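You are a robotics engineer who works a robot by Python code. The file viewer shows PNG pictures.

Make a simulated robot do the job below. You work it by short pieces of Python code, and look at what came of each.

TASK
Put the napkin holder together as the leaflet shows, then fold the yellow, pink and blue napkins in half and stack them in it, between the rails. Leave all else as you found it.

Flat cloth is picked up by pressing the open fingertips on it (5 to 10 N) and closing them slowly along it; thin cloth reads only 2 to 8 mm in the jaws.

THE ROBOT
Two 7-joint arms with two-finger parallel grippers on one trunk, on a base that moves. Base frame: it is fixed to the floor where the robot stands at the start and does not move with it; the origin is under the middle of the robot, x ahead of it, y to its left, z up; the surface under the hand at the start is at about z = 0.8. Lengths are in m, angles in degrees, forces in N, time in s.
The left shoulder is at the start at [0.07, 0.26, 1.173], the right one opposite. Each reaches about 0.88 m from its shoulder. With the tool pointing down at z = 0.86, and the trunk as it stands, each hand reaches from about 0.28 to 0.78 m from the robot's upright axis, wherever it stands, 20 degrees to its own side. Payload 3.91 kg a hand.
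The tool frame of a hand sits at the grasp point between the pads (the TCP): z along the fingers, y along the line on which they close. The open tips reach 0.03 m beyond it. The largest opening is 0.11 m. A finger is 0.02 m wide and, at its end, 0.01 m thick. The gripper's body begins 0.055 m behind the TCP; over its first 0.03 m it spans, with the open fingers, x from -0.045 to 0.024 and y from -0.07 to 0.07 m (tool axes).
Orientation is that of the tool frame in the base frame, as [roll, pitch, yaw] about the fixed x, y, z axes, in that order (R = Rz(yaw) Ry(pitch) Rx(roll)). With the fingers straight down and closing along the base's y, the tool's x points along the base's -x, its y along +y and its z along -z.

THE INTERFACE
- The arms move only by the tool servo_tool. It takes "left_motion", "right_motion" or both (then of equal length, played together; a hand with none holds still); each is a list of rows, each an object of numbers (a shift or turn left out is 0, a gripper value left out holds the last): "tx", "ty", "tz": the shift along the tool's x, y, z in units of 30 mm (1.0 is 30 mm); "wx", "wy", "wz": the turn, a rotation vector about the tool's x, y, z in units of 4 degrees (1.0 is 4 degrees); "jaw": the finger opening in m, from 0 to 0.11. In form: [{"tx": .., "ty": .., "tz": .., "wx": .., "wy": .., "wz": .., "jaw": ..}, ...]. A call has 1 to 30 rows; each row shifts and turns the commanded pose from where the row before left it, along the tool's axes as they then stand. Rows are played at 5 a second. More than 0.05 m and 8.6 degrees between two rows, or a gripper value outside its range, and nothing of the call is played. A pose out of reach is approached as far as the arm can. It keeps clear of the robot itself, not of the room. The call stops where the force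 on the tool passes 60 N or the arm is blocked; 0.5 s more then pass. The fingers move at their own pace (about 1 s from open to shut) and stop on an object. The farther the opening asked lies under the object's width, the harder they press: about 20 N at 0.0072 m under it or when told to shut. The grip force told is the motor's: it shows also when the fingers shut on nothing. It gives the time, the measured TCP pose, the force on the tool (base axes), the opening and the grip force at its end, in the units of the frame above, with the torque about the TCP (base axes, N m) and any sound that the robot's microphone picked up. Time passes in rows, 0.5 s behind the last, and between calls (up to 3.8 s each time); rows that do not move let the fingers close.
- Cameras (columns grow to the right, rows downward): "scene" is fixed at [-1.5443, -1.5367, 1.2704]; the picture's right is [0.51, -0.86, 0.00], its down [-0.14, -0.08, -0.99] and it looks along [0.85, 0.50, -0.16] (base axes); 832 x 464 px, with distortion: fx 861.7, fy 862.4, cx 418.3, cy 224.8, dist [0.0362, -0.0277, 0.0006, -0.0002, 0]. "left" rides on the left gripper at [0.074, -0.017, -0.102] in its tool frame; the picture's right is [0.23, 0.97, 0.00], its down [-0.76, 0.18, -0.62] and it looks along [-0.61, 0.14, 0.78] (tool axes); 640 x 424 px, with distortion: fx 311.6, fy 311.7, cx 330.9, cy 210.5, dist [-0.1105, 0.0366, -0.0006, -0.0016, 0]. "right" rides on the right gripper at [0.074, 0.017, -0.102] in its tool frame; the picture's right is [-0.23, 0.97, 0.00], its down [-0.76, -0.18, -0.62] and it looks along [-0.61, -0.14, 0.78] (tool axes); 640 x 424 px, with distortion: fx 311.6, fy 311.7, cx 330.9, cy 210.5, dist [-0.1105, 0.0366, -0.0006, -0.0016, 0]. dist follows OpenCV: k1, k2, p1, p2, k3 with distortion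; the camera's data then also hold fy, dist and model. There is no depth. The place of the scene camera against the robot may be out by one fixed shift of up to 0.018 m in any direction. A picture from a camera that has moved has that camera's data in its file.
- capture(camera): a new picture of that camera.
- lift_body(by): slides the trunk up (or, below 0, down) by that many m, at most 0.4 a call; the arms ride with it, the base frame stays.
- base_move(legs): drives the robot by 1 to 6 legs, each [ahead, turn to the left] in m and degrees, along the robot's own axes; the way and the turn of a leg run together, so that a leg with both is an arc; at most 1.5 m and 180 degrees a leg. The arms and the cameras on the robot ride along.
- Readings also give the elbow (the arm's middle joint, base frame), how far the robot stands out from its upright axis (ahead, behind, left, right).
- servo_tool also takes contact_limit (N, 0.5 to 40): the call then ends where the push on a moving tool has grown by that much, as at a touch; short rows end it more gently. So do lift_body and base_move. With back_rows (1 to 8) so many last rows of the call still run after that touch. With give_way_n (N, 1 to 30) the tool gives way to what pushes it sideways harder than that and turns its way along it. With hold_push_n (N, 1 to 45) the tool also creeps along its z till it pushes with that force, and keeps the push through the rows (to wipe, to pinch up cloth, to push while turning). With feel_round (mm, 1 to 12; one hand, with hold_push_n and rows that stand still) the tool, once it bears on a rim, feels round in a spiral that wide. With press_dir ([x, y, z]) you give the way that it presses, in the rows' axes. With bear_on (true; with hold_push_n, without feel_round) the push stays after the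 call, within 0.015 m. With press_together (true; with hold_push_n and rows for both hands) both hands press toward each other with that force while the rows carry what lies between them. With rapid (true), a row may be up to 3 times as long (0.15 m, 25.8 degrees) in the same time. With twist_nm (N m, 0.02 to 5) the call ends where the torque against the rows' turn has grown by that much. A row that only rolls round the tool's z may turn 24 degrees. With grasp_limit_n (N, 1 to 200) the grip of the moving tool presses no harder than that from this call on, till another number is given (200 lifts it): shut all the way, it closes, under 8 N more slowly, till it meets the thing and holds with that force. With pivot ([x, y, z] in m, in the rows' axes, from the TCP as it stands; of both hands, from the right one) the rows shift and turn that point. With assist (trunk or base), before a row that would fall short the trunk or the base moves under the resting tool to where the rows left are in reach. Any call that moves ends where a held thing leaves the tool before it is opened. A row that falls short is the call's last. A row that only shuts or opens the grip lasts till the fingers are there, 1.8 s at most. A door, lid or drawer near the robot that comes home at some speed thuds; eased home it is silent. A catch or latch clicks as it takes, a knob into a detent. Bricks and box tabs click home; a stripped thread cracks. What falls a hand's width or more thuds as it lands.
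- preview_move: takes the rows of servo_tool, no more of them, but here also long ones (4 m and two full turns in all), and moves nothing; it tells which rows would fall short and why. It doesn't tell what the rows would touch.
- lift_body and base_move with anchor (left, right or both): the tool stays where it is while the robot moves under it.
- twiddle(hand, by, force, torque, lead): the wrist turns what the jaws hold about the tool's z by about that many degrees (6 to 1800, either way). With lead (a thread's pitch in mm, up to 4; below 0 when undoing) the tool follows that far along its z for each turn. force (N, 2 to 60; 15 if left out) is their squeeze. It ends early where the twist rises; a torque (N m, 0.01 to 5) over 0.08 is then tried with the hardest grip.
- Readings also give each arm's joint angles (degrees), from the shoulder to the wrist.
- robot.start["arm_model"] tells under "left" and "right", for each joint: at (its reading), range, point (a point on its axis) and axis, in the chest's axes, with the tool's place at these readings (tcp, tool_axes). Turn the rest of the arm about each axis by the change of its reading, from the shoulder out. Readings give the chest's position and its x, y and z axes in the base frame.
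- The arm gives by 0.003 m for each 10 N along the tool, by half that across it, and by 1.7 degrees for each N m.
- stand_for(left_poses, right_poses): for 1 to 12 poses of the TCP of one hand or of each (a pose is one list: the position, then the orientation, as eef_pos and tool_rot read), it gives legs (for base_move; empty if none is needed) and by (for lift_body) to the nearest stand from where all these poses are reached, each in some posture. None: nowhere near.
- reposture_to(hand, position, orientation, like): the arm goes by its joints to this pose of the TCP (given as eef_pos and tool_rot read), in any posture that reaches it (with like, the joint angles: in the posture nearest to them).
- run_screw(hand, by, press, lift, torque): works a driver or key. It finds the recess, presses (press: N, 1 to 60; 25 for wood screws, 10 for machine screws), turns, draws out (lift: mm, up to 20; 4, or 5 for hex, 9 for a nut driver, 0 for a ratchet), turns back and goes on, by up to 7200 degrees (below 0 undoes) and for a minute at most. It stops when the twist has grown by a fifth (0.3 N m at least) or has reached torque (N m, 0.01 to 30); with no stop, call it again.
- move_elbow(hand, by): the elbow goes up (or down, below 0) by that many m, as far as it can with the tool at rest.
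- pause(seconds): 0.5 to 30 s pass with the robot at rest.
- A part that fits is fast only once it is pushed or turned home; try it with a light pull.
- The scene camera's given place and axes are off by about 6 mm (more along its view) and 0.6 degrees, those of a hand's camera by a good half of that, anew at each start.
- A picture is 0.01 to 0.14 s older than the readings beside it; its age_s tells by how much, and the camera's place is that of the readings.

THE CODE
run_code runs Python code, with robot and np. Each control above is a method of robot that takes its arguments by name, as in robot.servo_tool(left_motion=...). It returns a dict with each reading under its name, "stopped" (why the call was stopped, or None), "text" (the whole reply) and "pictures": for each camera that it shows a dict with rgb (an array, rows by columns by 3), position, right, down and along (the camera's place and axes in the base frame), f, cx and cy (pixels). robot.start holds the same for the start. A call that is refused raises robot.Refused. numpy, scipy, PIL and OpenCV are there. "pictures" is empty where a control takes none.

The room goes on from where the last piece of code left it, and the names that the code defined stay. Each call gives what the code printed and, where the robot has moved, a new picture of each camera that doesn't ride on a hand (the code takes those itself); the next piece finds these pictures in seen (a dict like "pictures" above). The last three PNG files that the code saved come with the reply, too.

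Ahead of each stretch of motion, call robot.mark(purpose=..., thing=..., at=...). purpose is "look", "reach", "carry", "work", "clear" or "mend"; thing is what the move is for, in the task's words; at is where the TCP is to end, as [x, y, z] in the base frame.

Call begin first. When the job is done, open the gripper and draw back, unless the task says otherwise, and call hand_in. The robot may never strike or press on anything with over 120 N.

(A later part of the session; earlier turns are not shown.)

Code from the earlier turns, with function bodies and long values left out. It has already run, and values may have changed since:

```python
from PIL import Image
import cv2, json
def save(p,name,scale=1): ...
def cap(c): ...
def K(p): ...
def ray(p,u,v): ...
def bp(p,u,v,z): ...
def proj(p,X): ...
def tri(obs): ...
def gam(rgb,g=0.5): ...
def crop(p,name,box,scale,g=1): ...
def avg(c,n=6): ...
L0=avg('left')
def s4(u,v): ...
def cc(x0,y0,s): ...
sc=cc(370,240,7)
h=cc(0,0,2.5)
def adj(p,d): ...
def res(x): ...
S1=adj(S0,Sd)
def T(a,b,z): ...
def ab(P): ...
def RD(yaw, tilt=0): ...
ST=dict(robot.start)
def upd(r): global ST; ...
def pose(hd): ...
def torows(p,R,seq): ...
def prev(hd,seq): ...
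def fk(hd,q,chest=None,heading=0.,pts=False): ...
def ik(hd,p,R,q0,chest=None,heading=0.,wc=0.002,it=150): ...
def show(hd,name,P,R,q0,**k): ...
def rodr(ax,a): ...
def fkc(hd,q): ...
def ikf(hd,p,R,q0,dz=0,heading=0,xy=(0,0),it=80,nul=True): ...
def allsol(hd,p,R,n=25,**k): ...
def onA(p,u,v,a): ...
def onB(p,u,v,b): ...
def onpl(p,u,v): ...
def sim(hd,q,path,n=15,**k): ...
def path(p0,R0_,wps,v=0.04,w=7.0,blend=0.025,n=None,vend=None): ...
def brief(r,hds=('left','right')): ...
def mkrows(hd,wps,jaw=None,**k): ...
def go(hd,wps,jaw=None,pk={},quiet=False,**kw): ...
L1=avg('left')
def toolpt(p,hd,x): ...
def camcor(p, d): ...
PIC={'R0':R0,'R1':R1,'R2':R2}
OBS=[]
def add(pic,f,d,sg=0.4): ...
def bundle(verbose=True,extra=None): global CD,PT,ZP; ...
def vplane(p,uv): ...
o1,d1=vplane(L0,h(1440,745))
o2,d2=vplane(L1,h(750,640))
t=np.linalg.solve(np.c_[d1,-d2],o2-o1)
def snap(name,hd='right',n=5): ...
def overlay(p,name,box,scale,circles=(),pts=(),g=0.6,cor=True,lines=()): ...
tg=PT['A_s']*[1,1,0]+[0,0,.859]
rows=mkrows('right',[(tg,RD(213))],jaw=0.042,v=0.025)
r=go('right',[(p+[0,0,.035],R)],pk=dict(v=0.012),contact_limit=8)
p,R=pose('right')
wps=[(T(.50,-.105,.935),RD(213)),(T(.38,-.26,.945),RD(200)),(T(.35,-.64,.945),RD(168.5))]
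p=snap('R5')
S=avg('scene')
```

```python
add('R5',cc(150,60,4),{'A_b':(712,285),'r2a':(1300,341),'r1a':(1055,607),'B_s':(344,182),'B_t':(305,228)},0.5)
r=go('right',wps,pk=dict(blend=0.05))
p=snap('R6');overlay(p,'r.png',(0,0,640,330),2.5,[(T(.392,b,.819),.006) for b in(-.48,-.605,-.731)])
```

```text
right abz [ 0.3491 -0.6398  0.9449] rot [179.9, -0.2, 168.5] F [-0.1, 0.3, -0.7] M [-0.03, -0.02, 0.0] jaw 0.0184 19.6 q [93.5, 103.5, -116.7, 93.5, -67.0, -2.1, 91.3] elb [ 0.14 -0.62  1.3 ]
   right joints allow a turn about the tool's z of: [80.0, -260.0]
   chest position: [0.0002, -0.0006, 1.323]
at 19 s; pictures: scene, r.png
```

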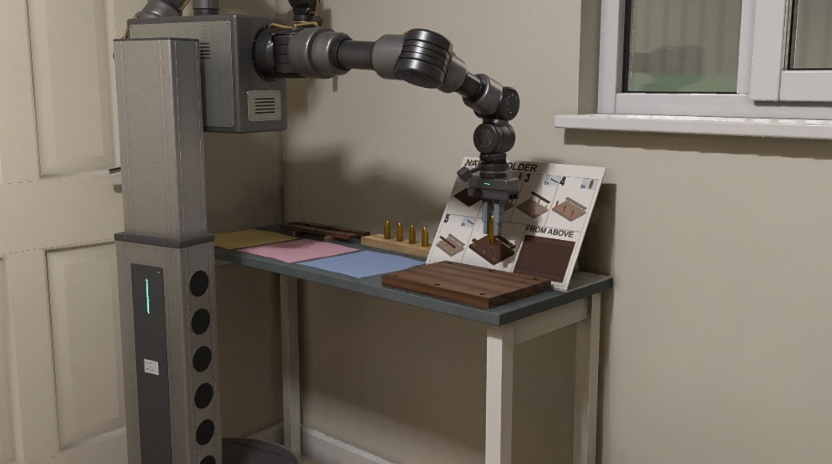

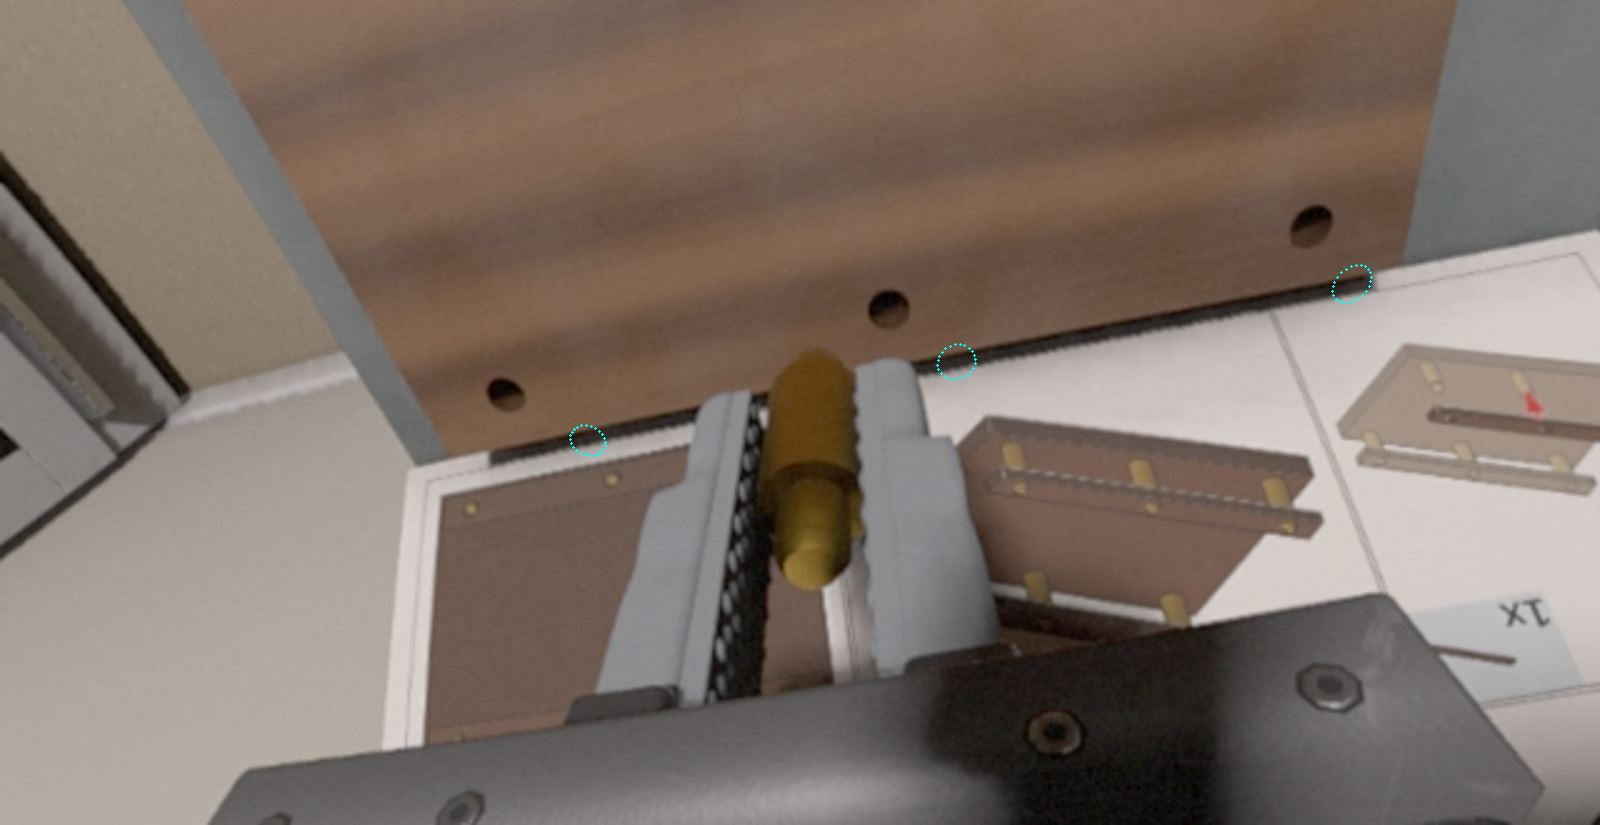

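```python
from scipy.ndimage import map_coordinates,gaussian_filter
from scipy.optimize import minimize
def fitc(p,uv,z,r0=0.0065,arc=None,fixr=False,sign=1):
    c=camcor(p,CD);g=np.log(gaussian_filter(p['rgb'].astype(float).mean(2),0.5)+8);P0=bp(c,*uv,z)
    t=np.linspace(0,2*np.pi,72,endpoint=False) if arc is None else np.radians(np.linspace(*arc,60));U=np.c_[np.cos(t),np.sin(t),0*t]
    px=np.linalg.norm(P0-c['position'])/311*0.9
    def sc_(x):
        P=P0+[x[0]*1e-3,x[1]*1e-3,0];rr=r0 if fixr else x[2]*1e-3
        a=proj(c,P+(rr+px)*U);b=proj(c,P+(rr-px)*U)
        d=sign*(map_coordinates(g,[a[:,1],a[:,0]],order=1)-map_coordinates(g,[b[:,1],b[:,0]],order=1))
        return -np.mean(np.sign(d)*np.abs(d)**0.6)
    best=min((minimize(sc_,[dx,dy,r0*1e3],method='Nelder-Mead',options=dict(initial_simplex=np.array([dx,dy,r0*1e3])+np.r_[np.zeros((1,3)),np.eye(3)*.6],xatol=.01,fatol=1e-5)) for dx,dy in[(0,0),(.8,0),(-.8,0),(0,.8),(0,-.8)]),key=lambda s:s.fun)
    P=P0+[best.x[0]*1e-3,best.x[1]*1e-3,0];return P,best.x[2]*1e-3,proj(c,P)[0]
p=PIC['R6'];H={}
for n,uv,s in [('br',(505,394),(1155,272)),('bm',(888,309),(846,213)),('bl',(1311,226),(561,160))]:
    P,rad,px=fitc(p,h(*uv),0.823);H[n]=P;OBS.append(('R6',n+'_h',px,0.4))
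    print(n,ab(P).round(4),round(rad,4),ab(tri([(camcor(p,CD),*px),(S1,*sc(*s))])[0]).round(4))
print(np.linalg.norm(H['br']-H['bm']),np.linalg.norm(H['bl']-H['bm']))
overlay(p,'r.png',(170,60,570,200),4,[(P,.0065) for P in H.values()])
```

```text
br [ 0.3674 -0.7482  0.823 ] 0.0059 [ 0.3669 -0.7474  0.8255]
bm [ 0.3684 -0.6227  0.823 ] 0.0061 [ 0.3677 -0.6231  0.8257]
bl [ 0.3693 -0.4976  0.823 ] 0.0061 [ 0.3684 -0.4991  0.8255]
0.12552711133721017 0.12514351399252355
at 19 s; pictures: r.png
```

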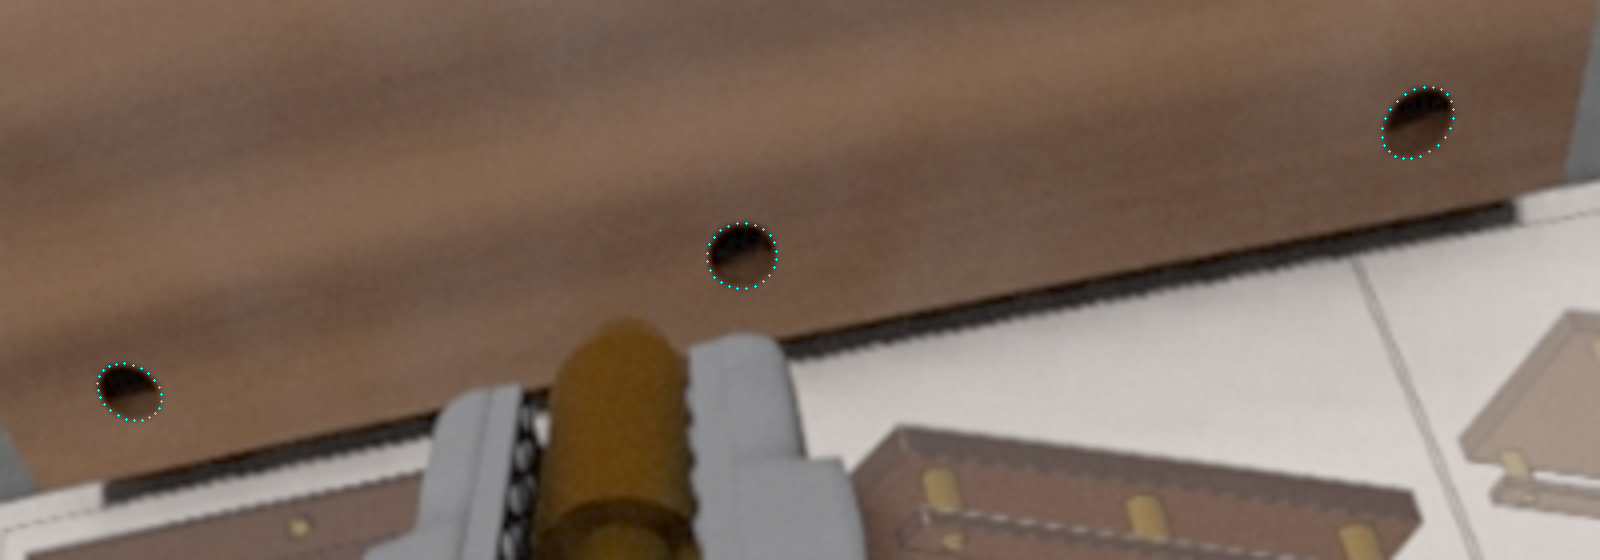

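```python
tg=H['br']*[1,1,0]+[0,0,.897]
robot.mark(purpose='carry',thing='first post',at=list(H['br']*[1,1,0]+[0,0,.862]))
r=go('right',[(tg+[0,0,.02],RD(168.5)),(tg,RD(168.5))])
p=snap('R7')
for n in ('br','bm'):
    P,rad,px=fitc(p,proj(camcor(p,CD),H[n])[0],0.823);print(n,ab(P).round(4),rad);OBS.append(('R7',n+'_h',px,0.4))
bundle()
overlay(p,'r.png',(240,40,640,300),4,[(PT[n+'_h'],.0062) for n in('br','bm')])
```

```text
right abz [ 0.366  -0.7476  0.8976] rot [-179.9, 0.1, 168.4] F [-0.1, 0.2, -0.8] M [-0.01, -0.01, -0.01] jaw 0.0184 20.2 q [86.1, 89.7, -134.0, 60.7, -45.9, 21.1, 81.3] elb [ 0.22 -0.61  1.3 ]
   right joints allow a turn about the tool's z of: [90.0, -250.0]
   chest position: [-0.0001, -0.0005, 1.3222]
br [ 0.3672 -0.7477  0.823 ] 0.0061492530066196895
bm [ 0.3681 -0.6225  0.823 ] 0.006199426015778535
cam [ 0.0026 -0.0019  0.001   0.0047  0.0008  0.0028] sd [0.0004 0.001  0.0018 0.0023 0.0018 0.0015] tip [0.0294 0.0095 0.0555] {'b': np.float64(0.821), 'h': np.float64(0.8235), 's': np.float64(0.8562), 't': np.float64(0.871)} rms 0.45 max 2.0
A [ 0.5138 -0.0994  0.8562] [0.0011 0.0005]
B [ 0.5103 -0.1493  0.8562] [0.0011 0.0004]
C [ 0.5069 -0.1992  0.8562] [0.001  0.0004]
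D [ 0.5035 -0.2491  0.8562] [0.0011 0.0004]
E [ 0.4999 -0.2993  0.8562] [0.0011 0.0005]
F [ 0.4967 -0.3491  0.8562] [0.0011 0.0004]
bl [ 0.3689 -0.4977  0.8235] [0.0012 0.0011]
blue [ 0.428  -0.1458  0.7968] [0.001  0.0007]
bm [ 0.368  -0.6226  0.8235] [0.0011 0.0006]
br [ 0.367  -0.7476  0.8235] [0.001  0.0008]
l1 [ 0.4675 -0.5015  0.9224] [0.0016 0.0018]
l2 [ 0.4693 -0.4011  0.9202] [0.0021 0.0006]
l3 [ 0.4666 -0.6018  0.9255] [0.0013 0.0023]
pink [ 0.4229 -0.1252  0.7973] [0.001  0.0008]
r1a [ 0.5319 -0.0187  0.8245] [0.0017 0.0014]
r2a [ 0.4727 -0.019   0.823 ] [0.0013 0.0019]
at 21 s; pictures: scene, r.png
```

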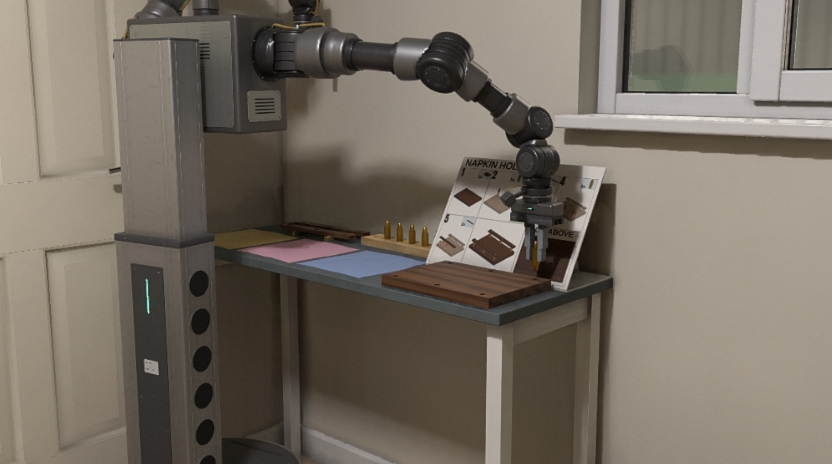

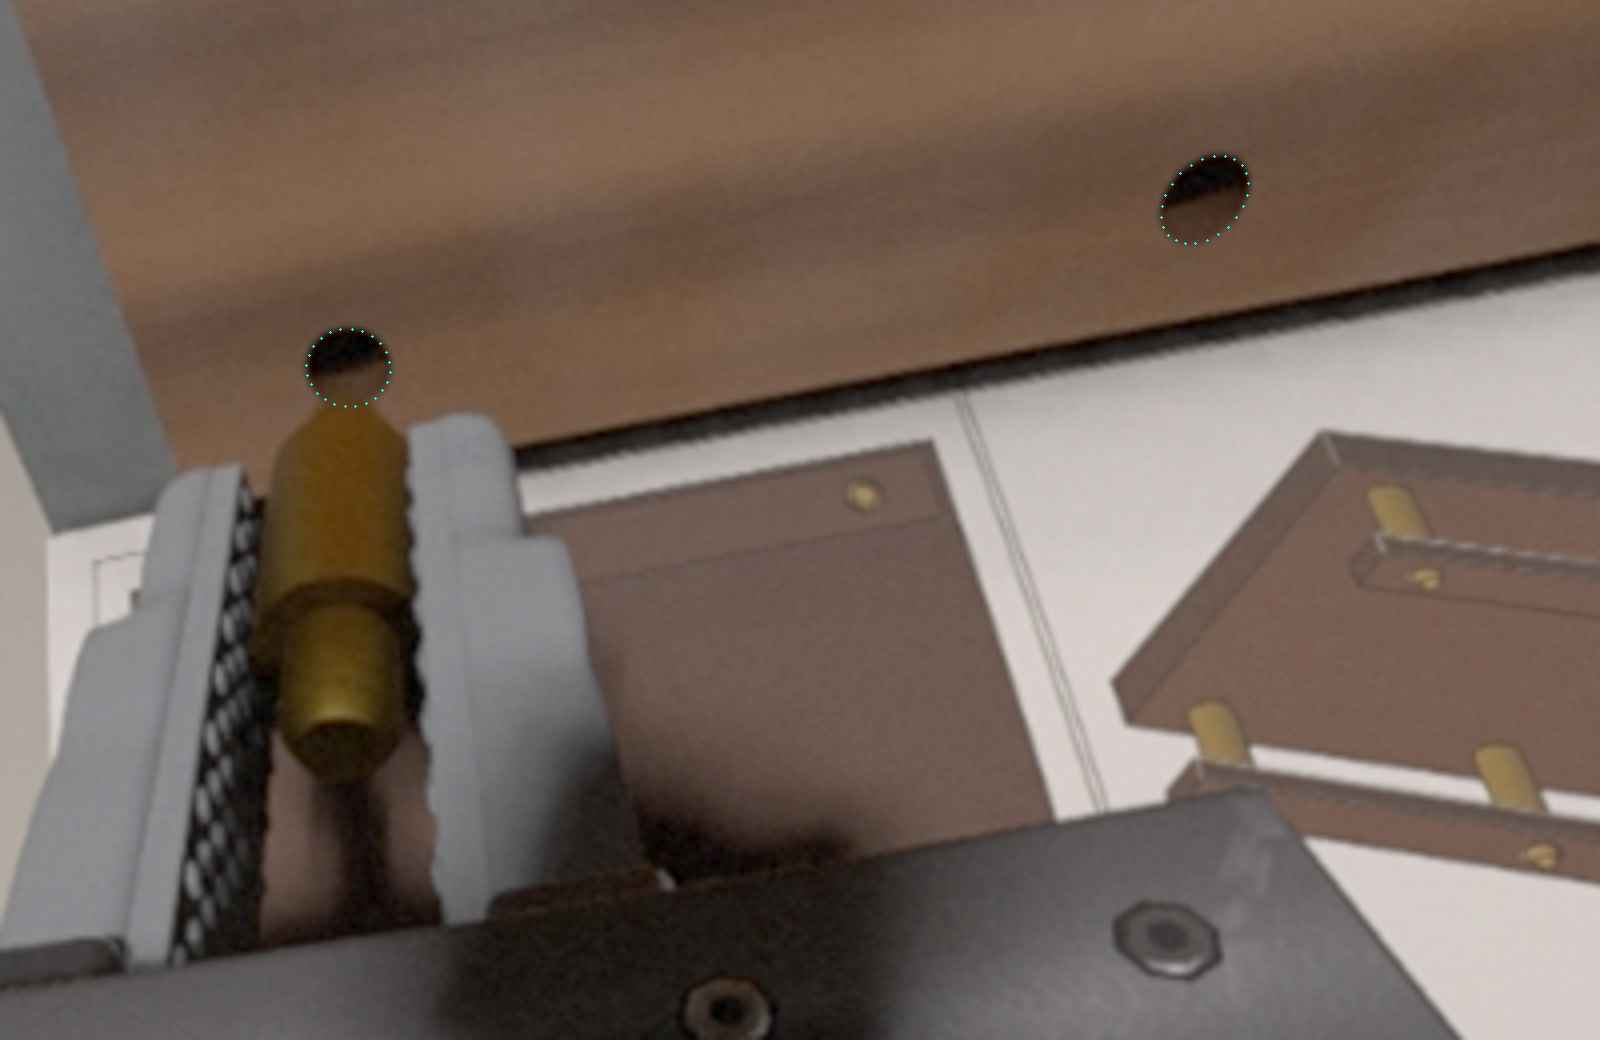

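```python
P4,Q4=PIC['R4']['tp'];off=Q4.inv().apply(PT['A_b']-P4);print('off',off.round(4))
Rt=RD(168.5);seat=PT['br_h']-Rt.apply(off);print('seat',ab(seat).round(4))
robot.mark(purpose='work',thing='first post',at=list(seat))
r=go('right',[(seat+[0,0,.02],Rt),(seat,Rt)],pk=dict(v=0.005,blend=0.004),contact_limit=6)
p=snap('R8');overlay(p,'r.png',(240,60,440,260),6,[(PT['br_h'],.009)])
```

```text
off [0.     0.0003 0.0387]
seat [ 0.367  -0.748   0.8622]
STOPPED stopped in row 9 (right hand): the force on the tool changed by as much as was asked; the commanded pose now lies on the row's line, as far along as the tool got
right abz [ 0.3671 -0.7479  0.8729] rot [-180.0, 0.0, 168.4] F [-0.3, 0.3, -3.2] M [0.02, -0.01, -0.01] jaw 0.0184 20.5 q [69.8, 86.4, -126.0, 58.4, -37.8, 24.5, 86.2] elb [ 0.23 -0.6   1.29]
   right joints allow a turn about the tool's z of: [80.0, -260.0]
   chest position: [-0.0001, -0.0003, 1.3214]
   stopped in row 9 (right hand): the force on the tool changed by as much as was asked; the commanded pose now lies on the row's line, as far along as the tool got
at 23 s; pictures: scene, r.png
```

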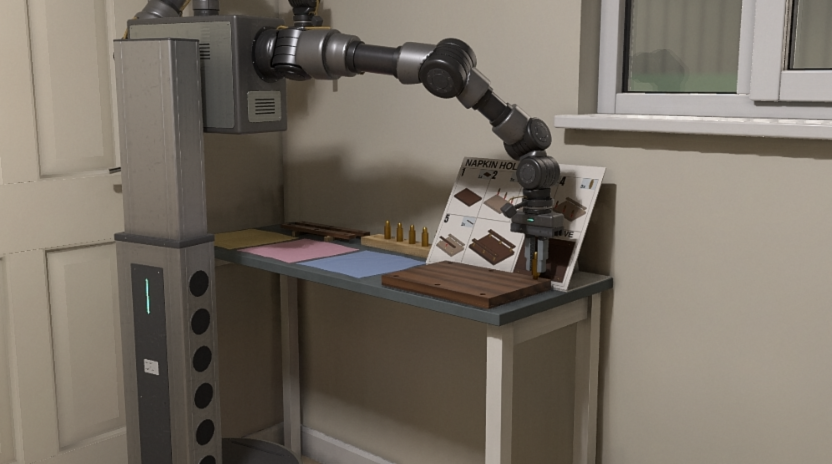

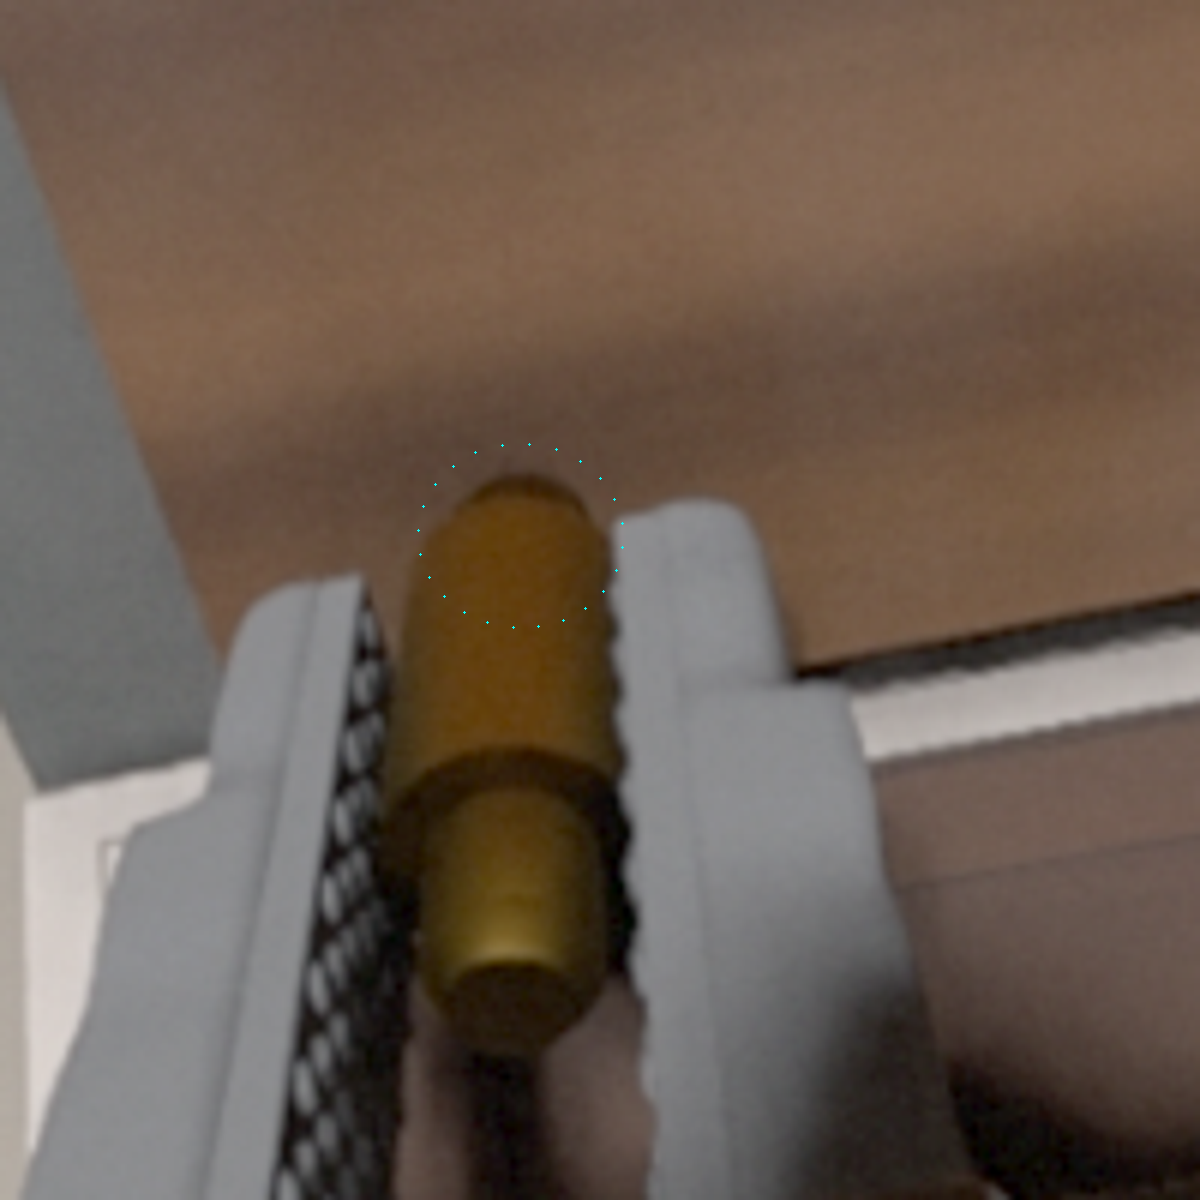

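```python
r=upd(robot.servo_tool(right_motion=[{}]*6,hold_push_n=28));brief(r,('right',))
p=snap('R9');overlay(p,'r.png',(240,60,440,260),6,[(PT['br_h'],.009),(PT['br_h']+[0,0,.0352],.009),(PT['br_h']+[0,0,.05],.0038)])
S=avg('scene');crop(S,'s.png',(490,230,580,300),14,0.8)
```

```text
right abz [ 0.367  -0.7474  0.8639] rot [-179.7, 0.1, 168.3] F [-2.4, 0.7, 15.3] M [0.01, 0.08, 0.0] jaw 0.0184 20.3 q [66.7, 84.7, -126.6, 57.0, -33.9, 25.9, 88.9] elb [ 0.24 -0.6   1.28]
   right joints allow a turn about the tool's z of: [80.0, -260.0]
   chest position: [-0.0008, 0.0024, 1.3216]
at 25 s; pictures: scene, r.png, s.png
```

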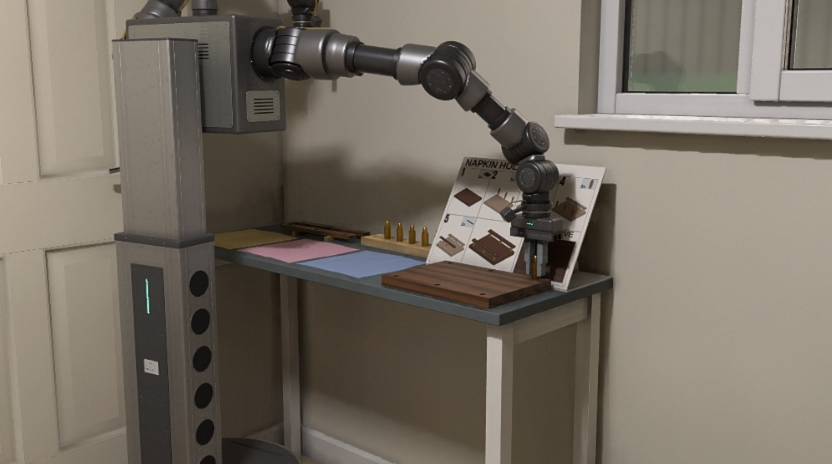

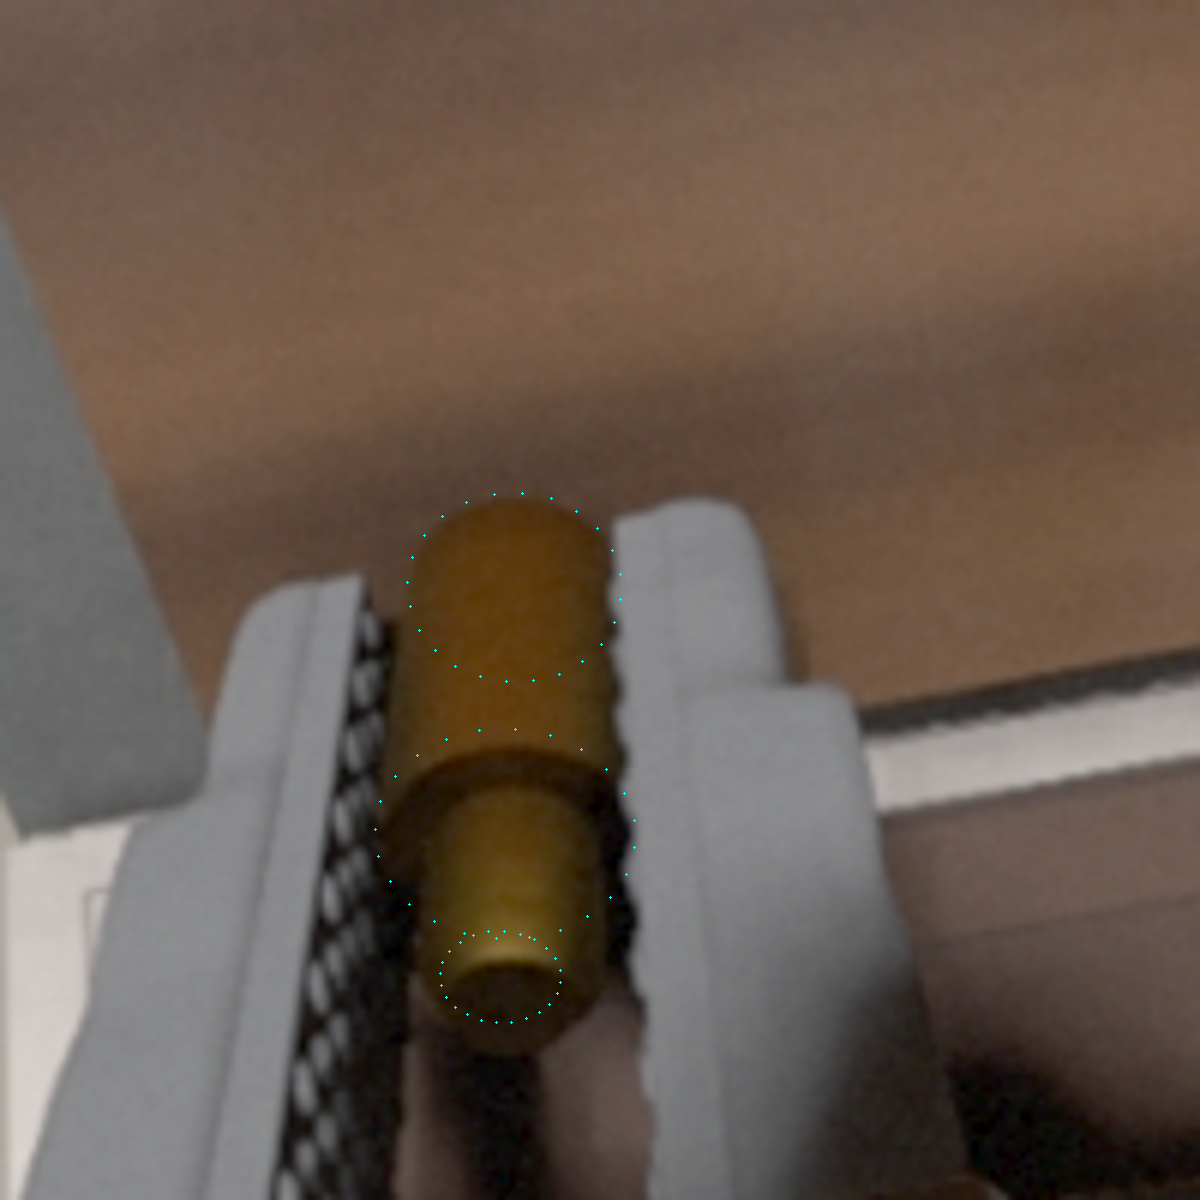

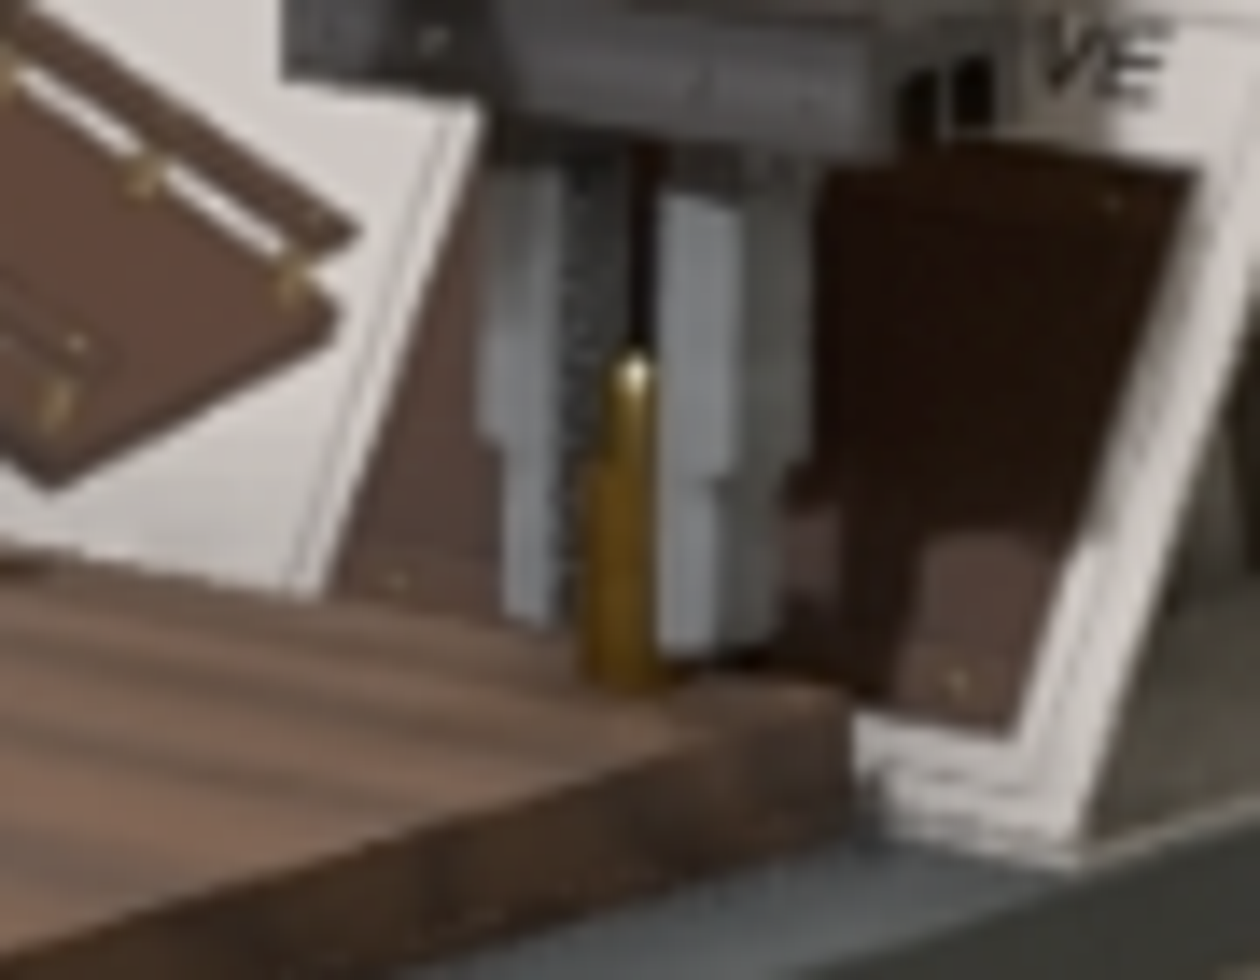

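```python
r=upd(robot.servo_tool(right_motion=[{}]*8,hold_push_n=36));brief(r,('right',))
p=snap('R10');overlay(p,'r.png',(240,60,440,260),6,[(PT['br_h'],.009),(PT['br_h']+[0,0,.0352],.009),(PT['br_h']+[0,0,.05],.0038)])
S=avg('scene');crop(S,'s.png',(490,230,580,300),14,0.8)
```

```text
right abz [ 0.3674 -0.7475  0.8548] rot [180.0, 0.2, 168.2] F [2.1, 0.0, 36.6] M [0.24, 0.32, 0.06] jaw 0.0184 19.8 q [62.9, 82.8, -127.0, 54.7, -29.7, 28.3, 91.6] elb [ 0.25 -0.59  1.27]
   right joints allow a turn about the tool's z of: [80.0, -270.0]
   chest position: [-0.001, 0.0053, 1.3217]
at 26 s; pictures: scene, r.png, s.png
```

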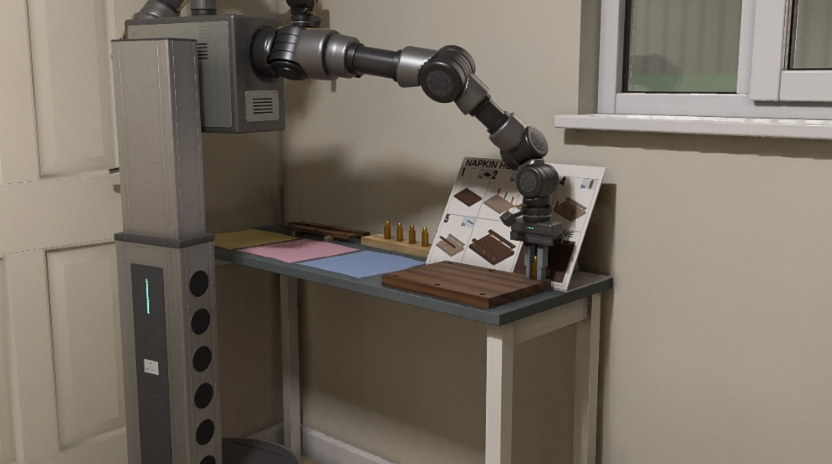

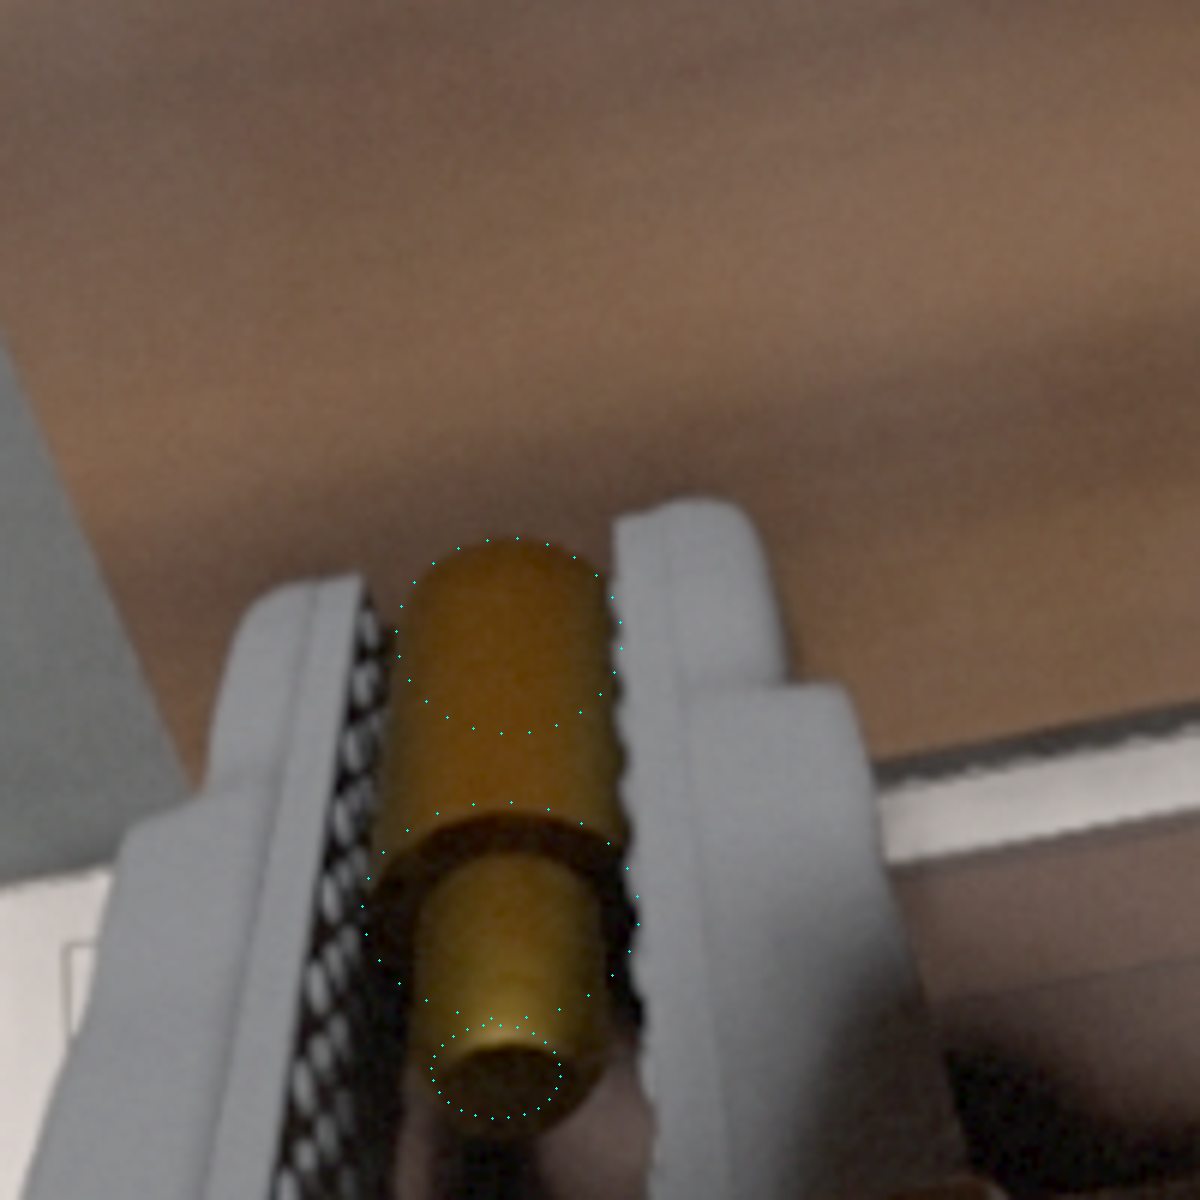

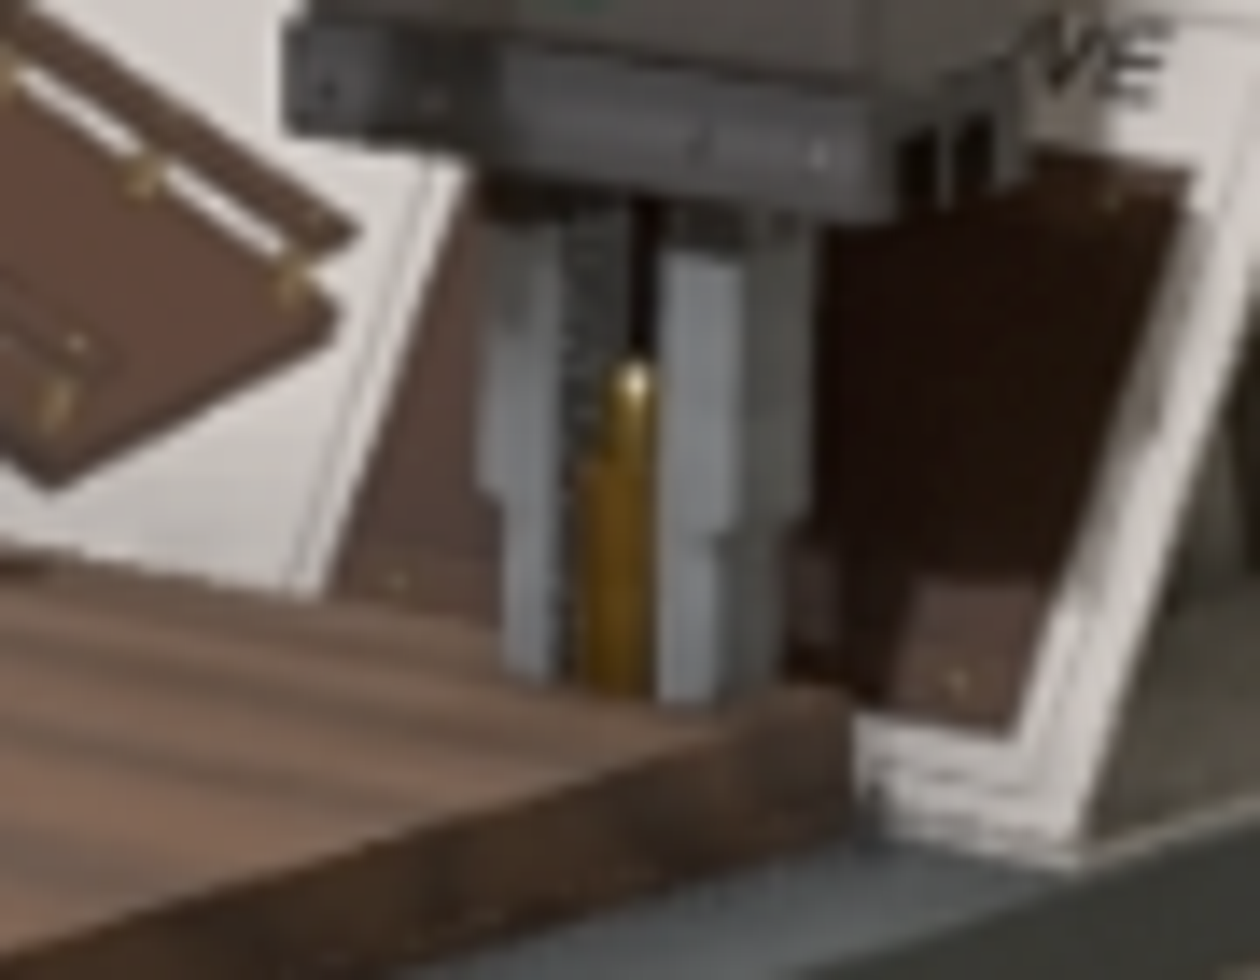

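```python
p=PIC['R10'];c=camcor(p,CD);f=cc(240,60,6)
def F6(X): return (proj(c,X)[0]-[240,60]+.5)*6-.5
for z in (-.0113,-.013,-.015,-.017,-.019,-.021,-.023): print('top',z,F6(toolpt(p,'right',(0,.0003,z))).round(0))
for z in (.0035,0,-.002,-.004,-.006,-.008): print('shoulder edge',z,F6(toolpt(p,'right',(.009,.0023,z))).round(0))
for z in (.0387,.035,.032,.030,.028): print('bottom edge',z,F6(toolpt(p,'right',(.009,.0023,z))).round(0))
ims=[gam(PIC[k]['rgb'][130:260,290:360],0.5) for k in('R4','R8','R9','R10')]
Image.fromarray(np.concatenate(ims,1)).resize((280*6,130*6),Image.BICUBIC).save('r.png')
```

```text
top -0.0113 [508. 993.]
top -0.013 [ 507. 1011.]
top -0.015 [ 507. 1033.]
top -0.017 [ 506. 1056.]
top -0.019 [ 505. 1079.]
top -0.021 [ 505. 1103.]
top -0.023 [ 504. 1127.]
shoulder edge 0.0035 [508. 737.]
shoulder edge 0 [507. 767.]
shoulder edge -0.002 [506. 785.]
shoulder edge -0.004 [506. 803.]
shoulder edge -0.006 [505. 822.]
shoulder edge -0.008 [504. 842.]
bottom edge 0.0387 [515. 498.]
bottom edge 0.035 [514. 518.]
bottom edge 0.032 [514. 536.]
bottom edge 0.03 [513. 548.]
bottom edge 0.028 [513. 560.]
at 26 s; pictures: r.png
```

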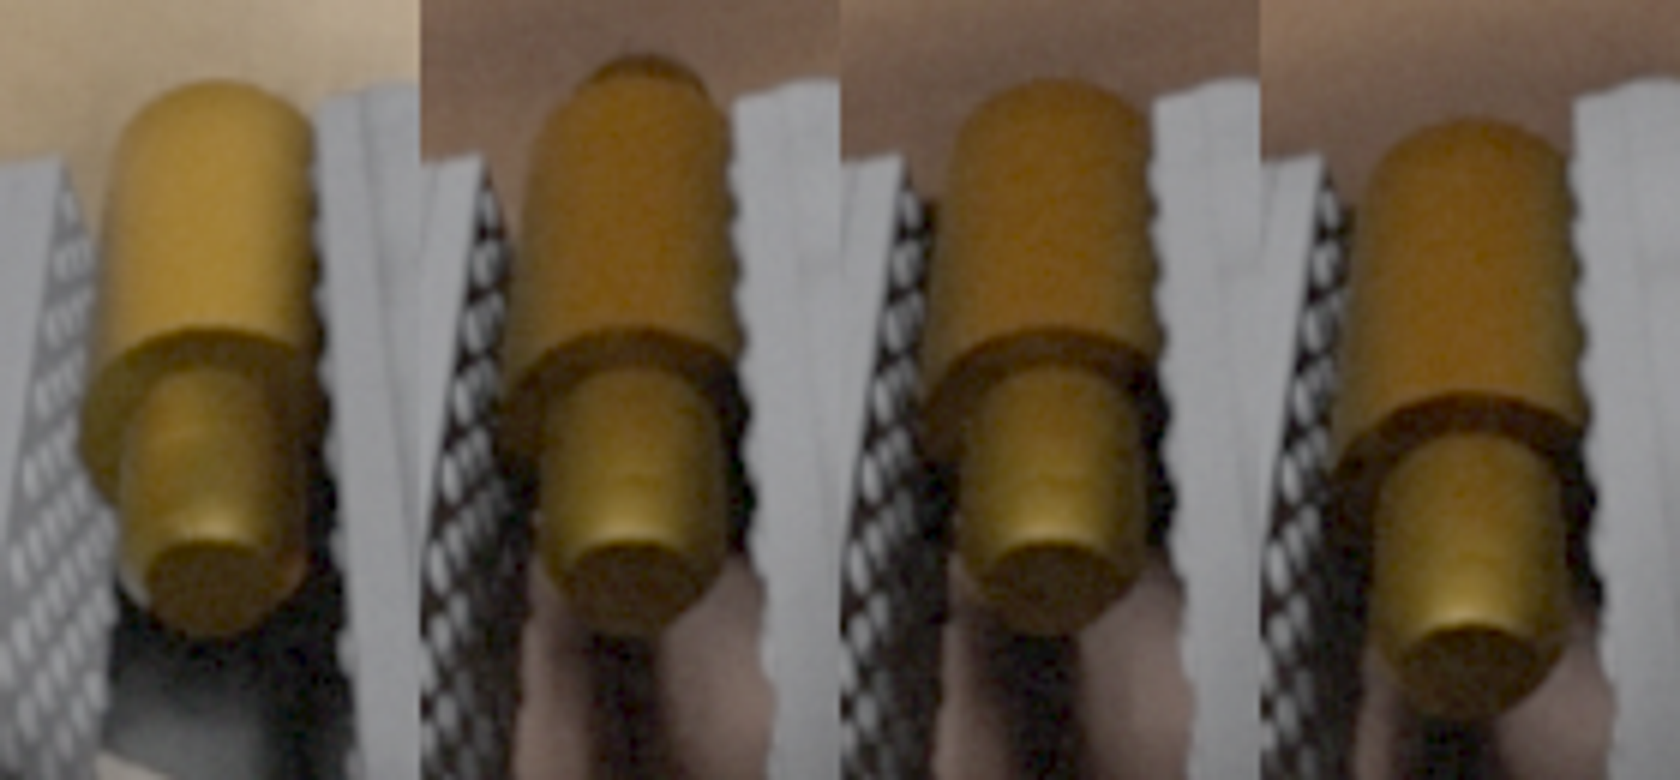

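```python
r=upd(robot.pause(seconds=0.5));brief(r,('right',))
```

```text
right abz [ 0.3674 -0.7475  0.8548] rot [180.0, 0.2, 168.1] F [2.1, -0.4, 36.9] M [0.64, 0.28, -0.05] jaw 0.0184 20.3 q [63.0, 82.8, -127.0, 54.7, -29.8, 28.3, 91.6] elb [ 0.25 -0.59  1.27]
   chest position: [-0.001, 0.0052, 1.3216]
at 27 s; pictures: scene
```

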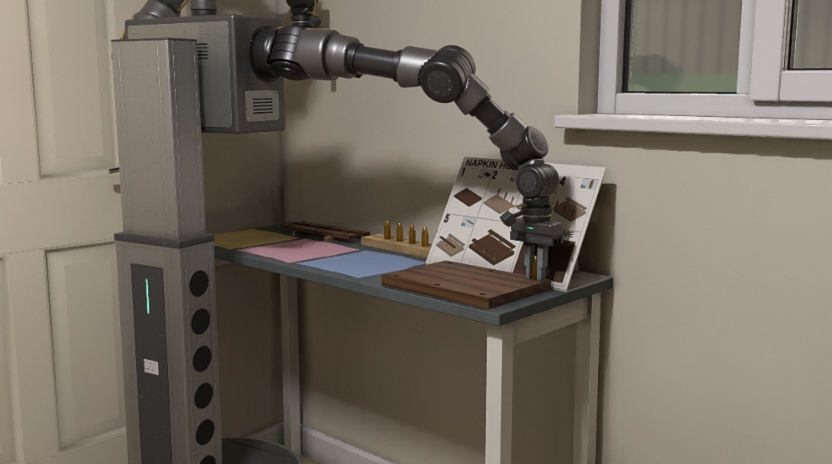

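```python
robot.mark(purpose='work',thing='first post',at=list(pose('right')[0]))
r=upd(robot.servo_tool(right_motion=[{'tz':-0.1}]*3));brief(r,('right',))
```

```text
right abz [ 0.3675 -0.7474  0.8548] rot [180.0, 0.1, 168.2] F [-1.0, 1.0, 13.8] M [0.23, 0.08, -0.06] jaw 0.0184 20.2 q [63.9, 83.6, -126.3, 56.0, -31.3, 27.0, 90.6] elb [ 0.25 -0.6   1.27]
   right joints allow a turn about the tool's z of: [90.0, -270.0]
   chest position: [-0.0005, 0.0015, 1.3213]
at 28 s; pictures: scene
```

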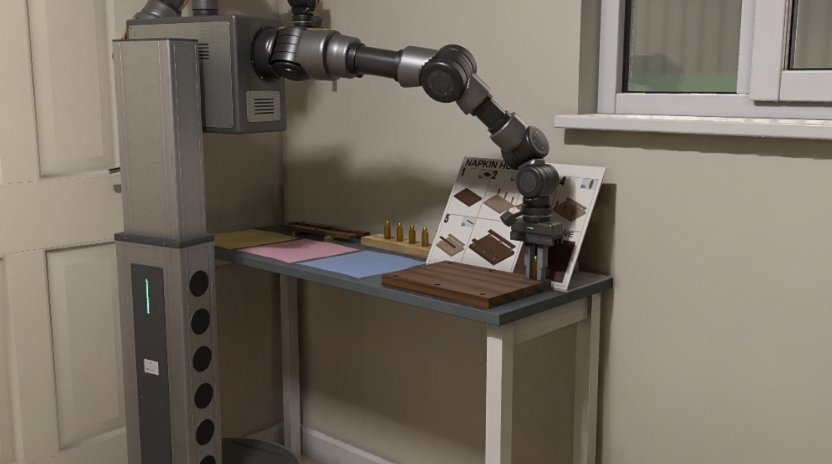

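```python
r=upd(robot.servo_tool(right_motion=[{'tz':-0.09},{'tz':-0.09},{'tz':-0.055},{},{}]));brief(r,('right',))
```

```text
right abz [ 0.3676 -0.7475  0.8548] rot [-180.0, 0.0, 168.4] F [-1.3, 1.8, -5.2] M [0.02, -0.02, -0.02] jaw 0.0184 20.4 q [64.5, 84.1, -125.9, 56.9, -32.2, 26.1, 89.9] elb [ 0.24 -0.6   1.28]
   right joints allow a turn about the tool's z of: [80.0, -260.0]
   chest position: [0.0003, -0.0012, 1.3214]
at 29 s; pictures: scene
```

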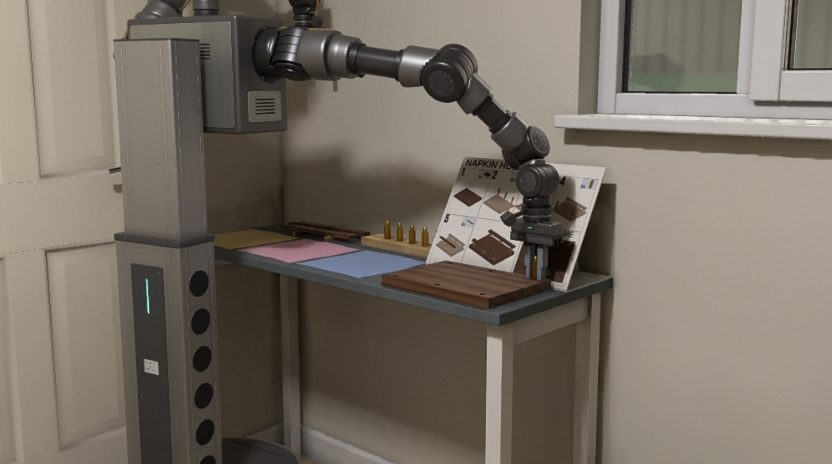

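```python
def release(jaw=0.042):
    robot.mark(purpose='clear',thing=THING,at=list(pose('right')[0]))
    return upd(robot.servo_tool(right_motion=[{'jaw':jaw}]))
def fetch(n,yaw=213,zg=.8595):
    p,R=pose('right');g=PT[n+'_s']*[1,1,0]+[0,0,zg];a=ab(p)
    robot.mark(purpose='reach',thing=THING,at=list(g))
    wps=[(p*[1,1,0]+[0,0,.94],R),(T(.385,max(-.33,a[1]+.1),.95),RD((yaw+168.5)/2+5)),(g+[0,0,.085],RD(yaw)),(g+[0,0,.03],RD(yaw))]
    print(prev('right',wps+[(g,RD(yaw))]))
    r=go('right',wps+[(g,RD(yaw))],pk=dict(blend=0.03));return r
THING='first post';release()
THING='second post';r=fetch('B')
p=snap('R11');overlay(p,'r.png',(150,60,500,330),4,[(PT[n+k],rad) for n in 'BC' for k,rad in(('_s',.009),('_b',.009),('_t',.0038))])
```

```text
every row is in reach
right abz [ 0.5109 -0.1503  0.8603] rot [179.7, -0.1, -146.8] F [0.0, 0.3, 0.2] M [-0.03, -0.01, 0.0] jaw 0.0425 0.0 q [77.1, 32.9, -111.7, 97.6, -62.7, -14.1, 120.1] elb [ 0.47 -0.35  1.24]
   right joints allow a turn about the tool's z of: [50.0, -300.0]
   chest position: [0.0001, -0.0001, 1.3216]
at 35 s; pictures: scene, r.png
```

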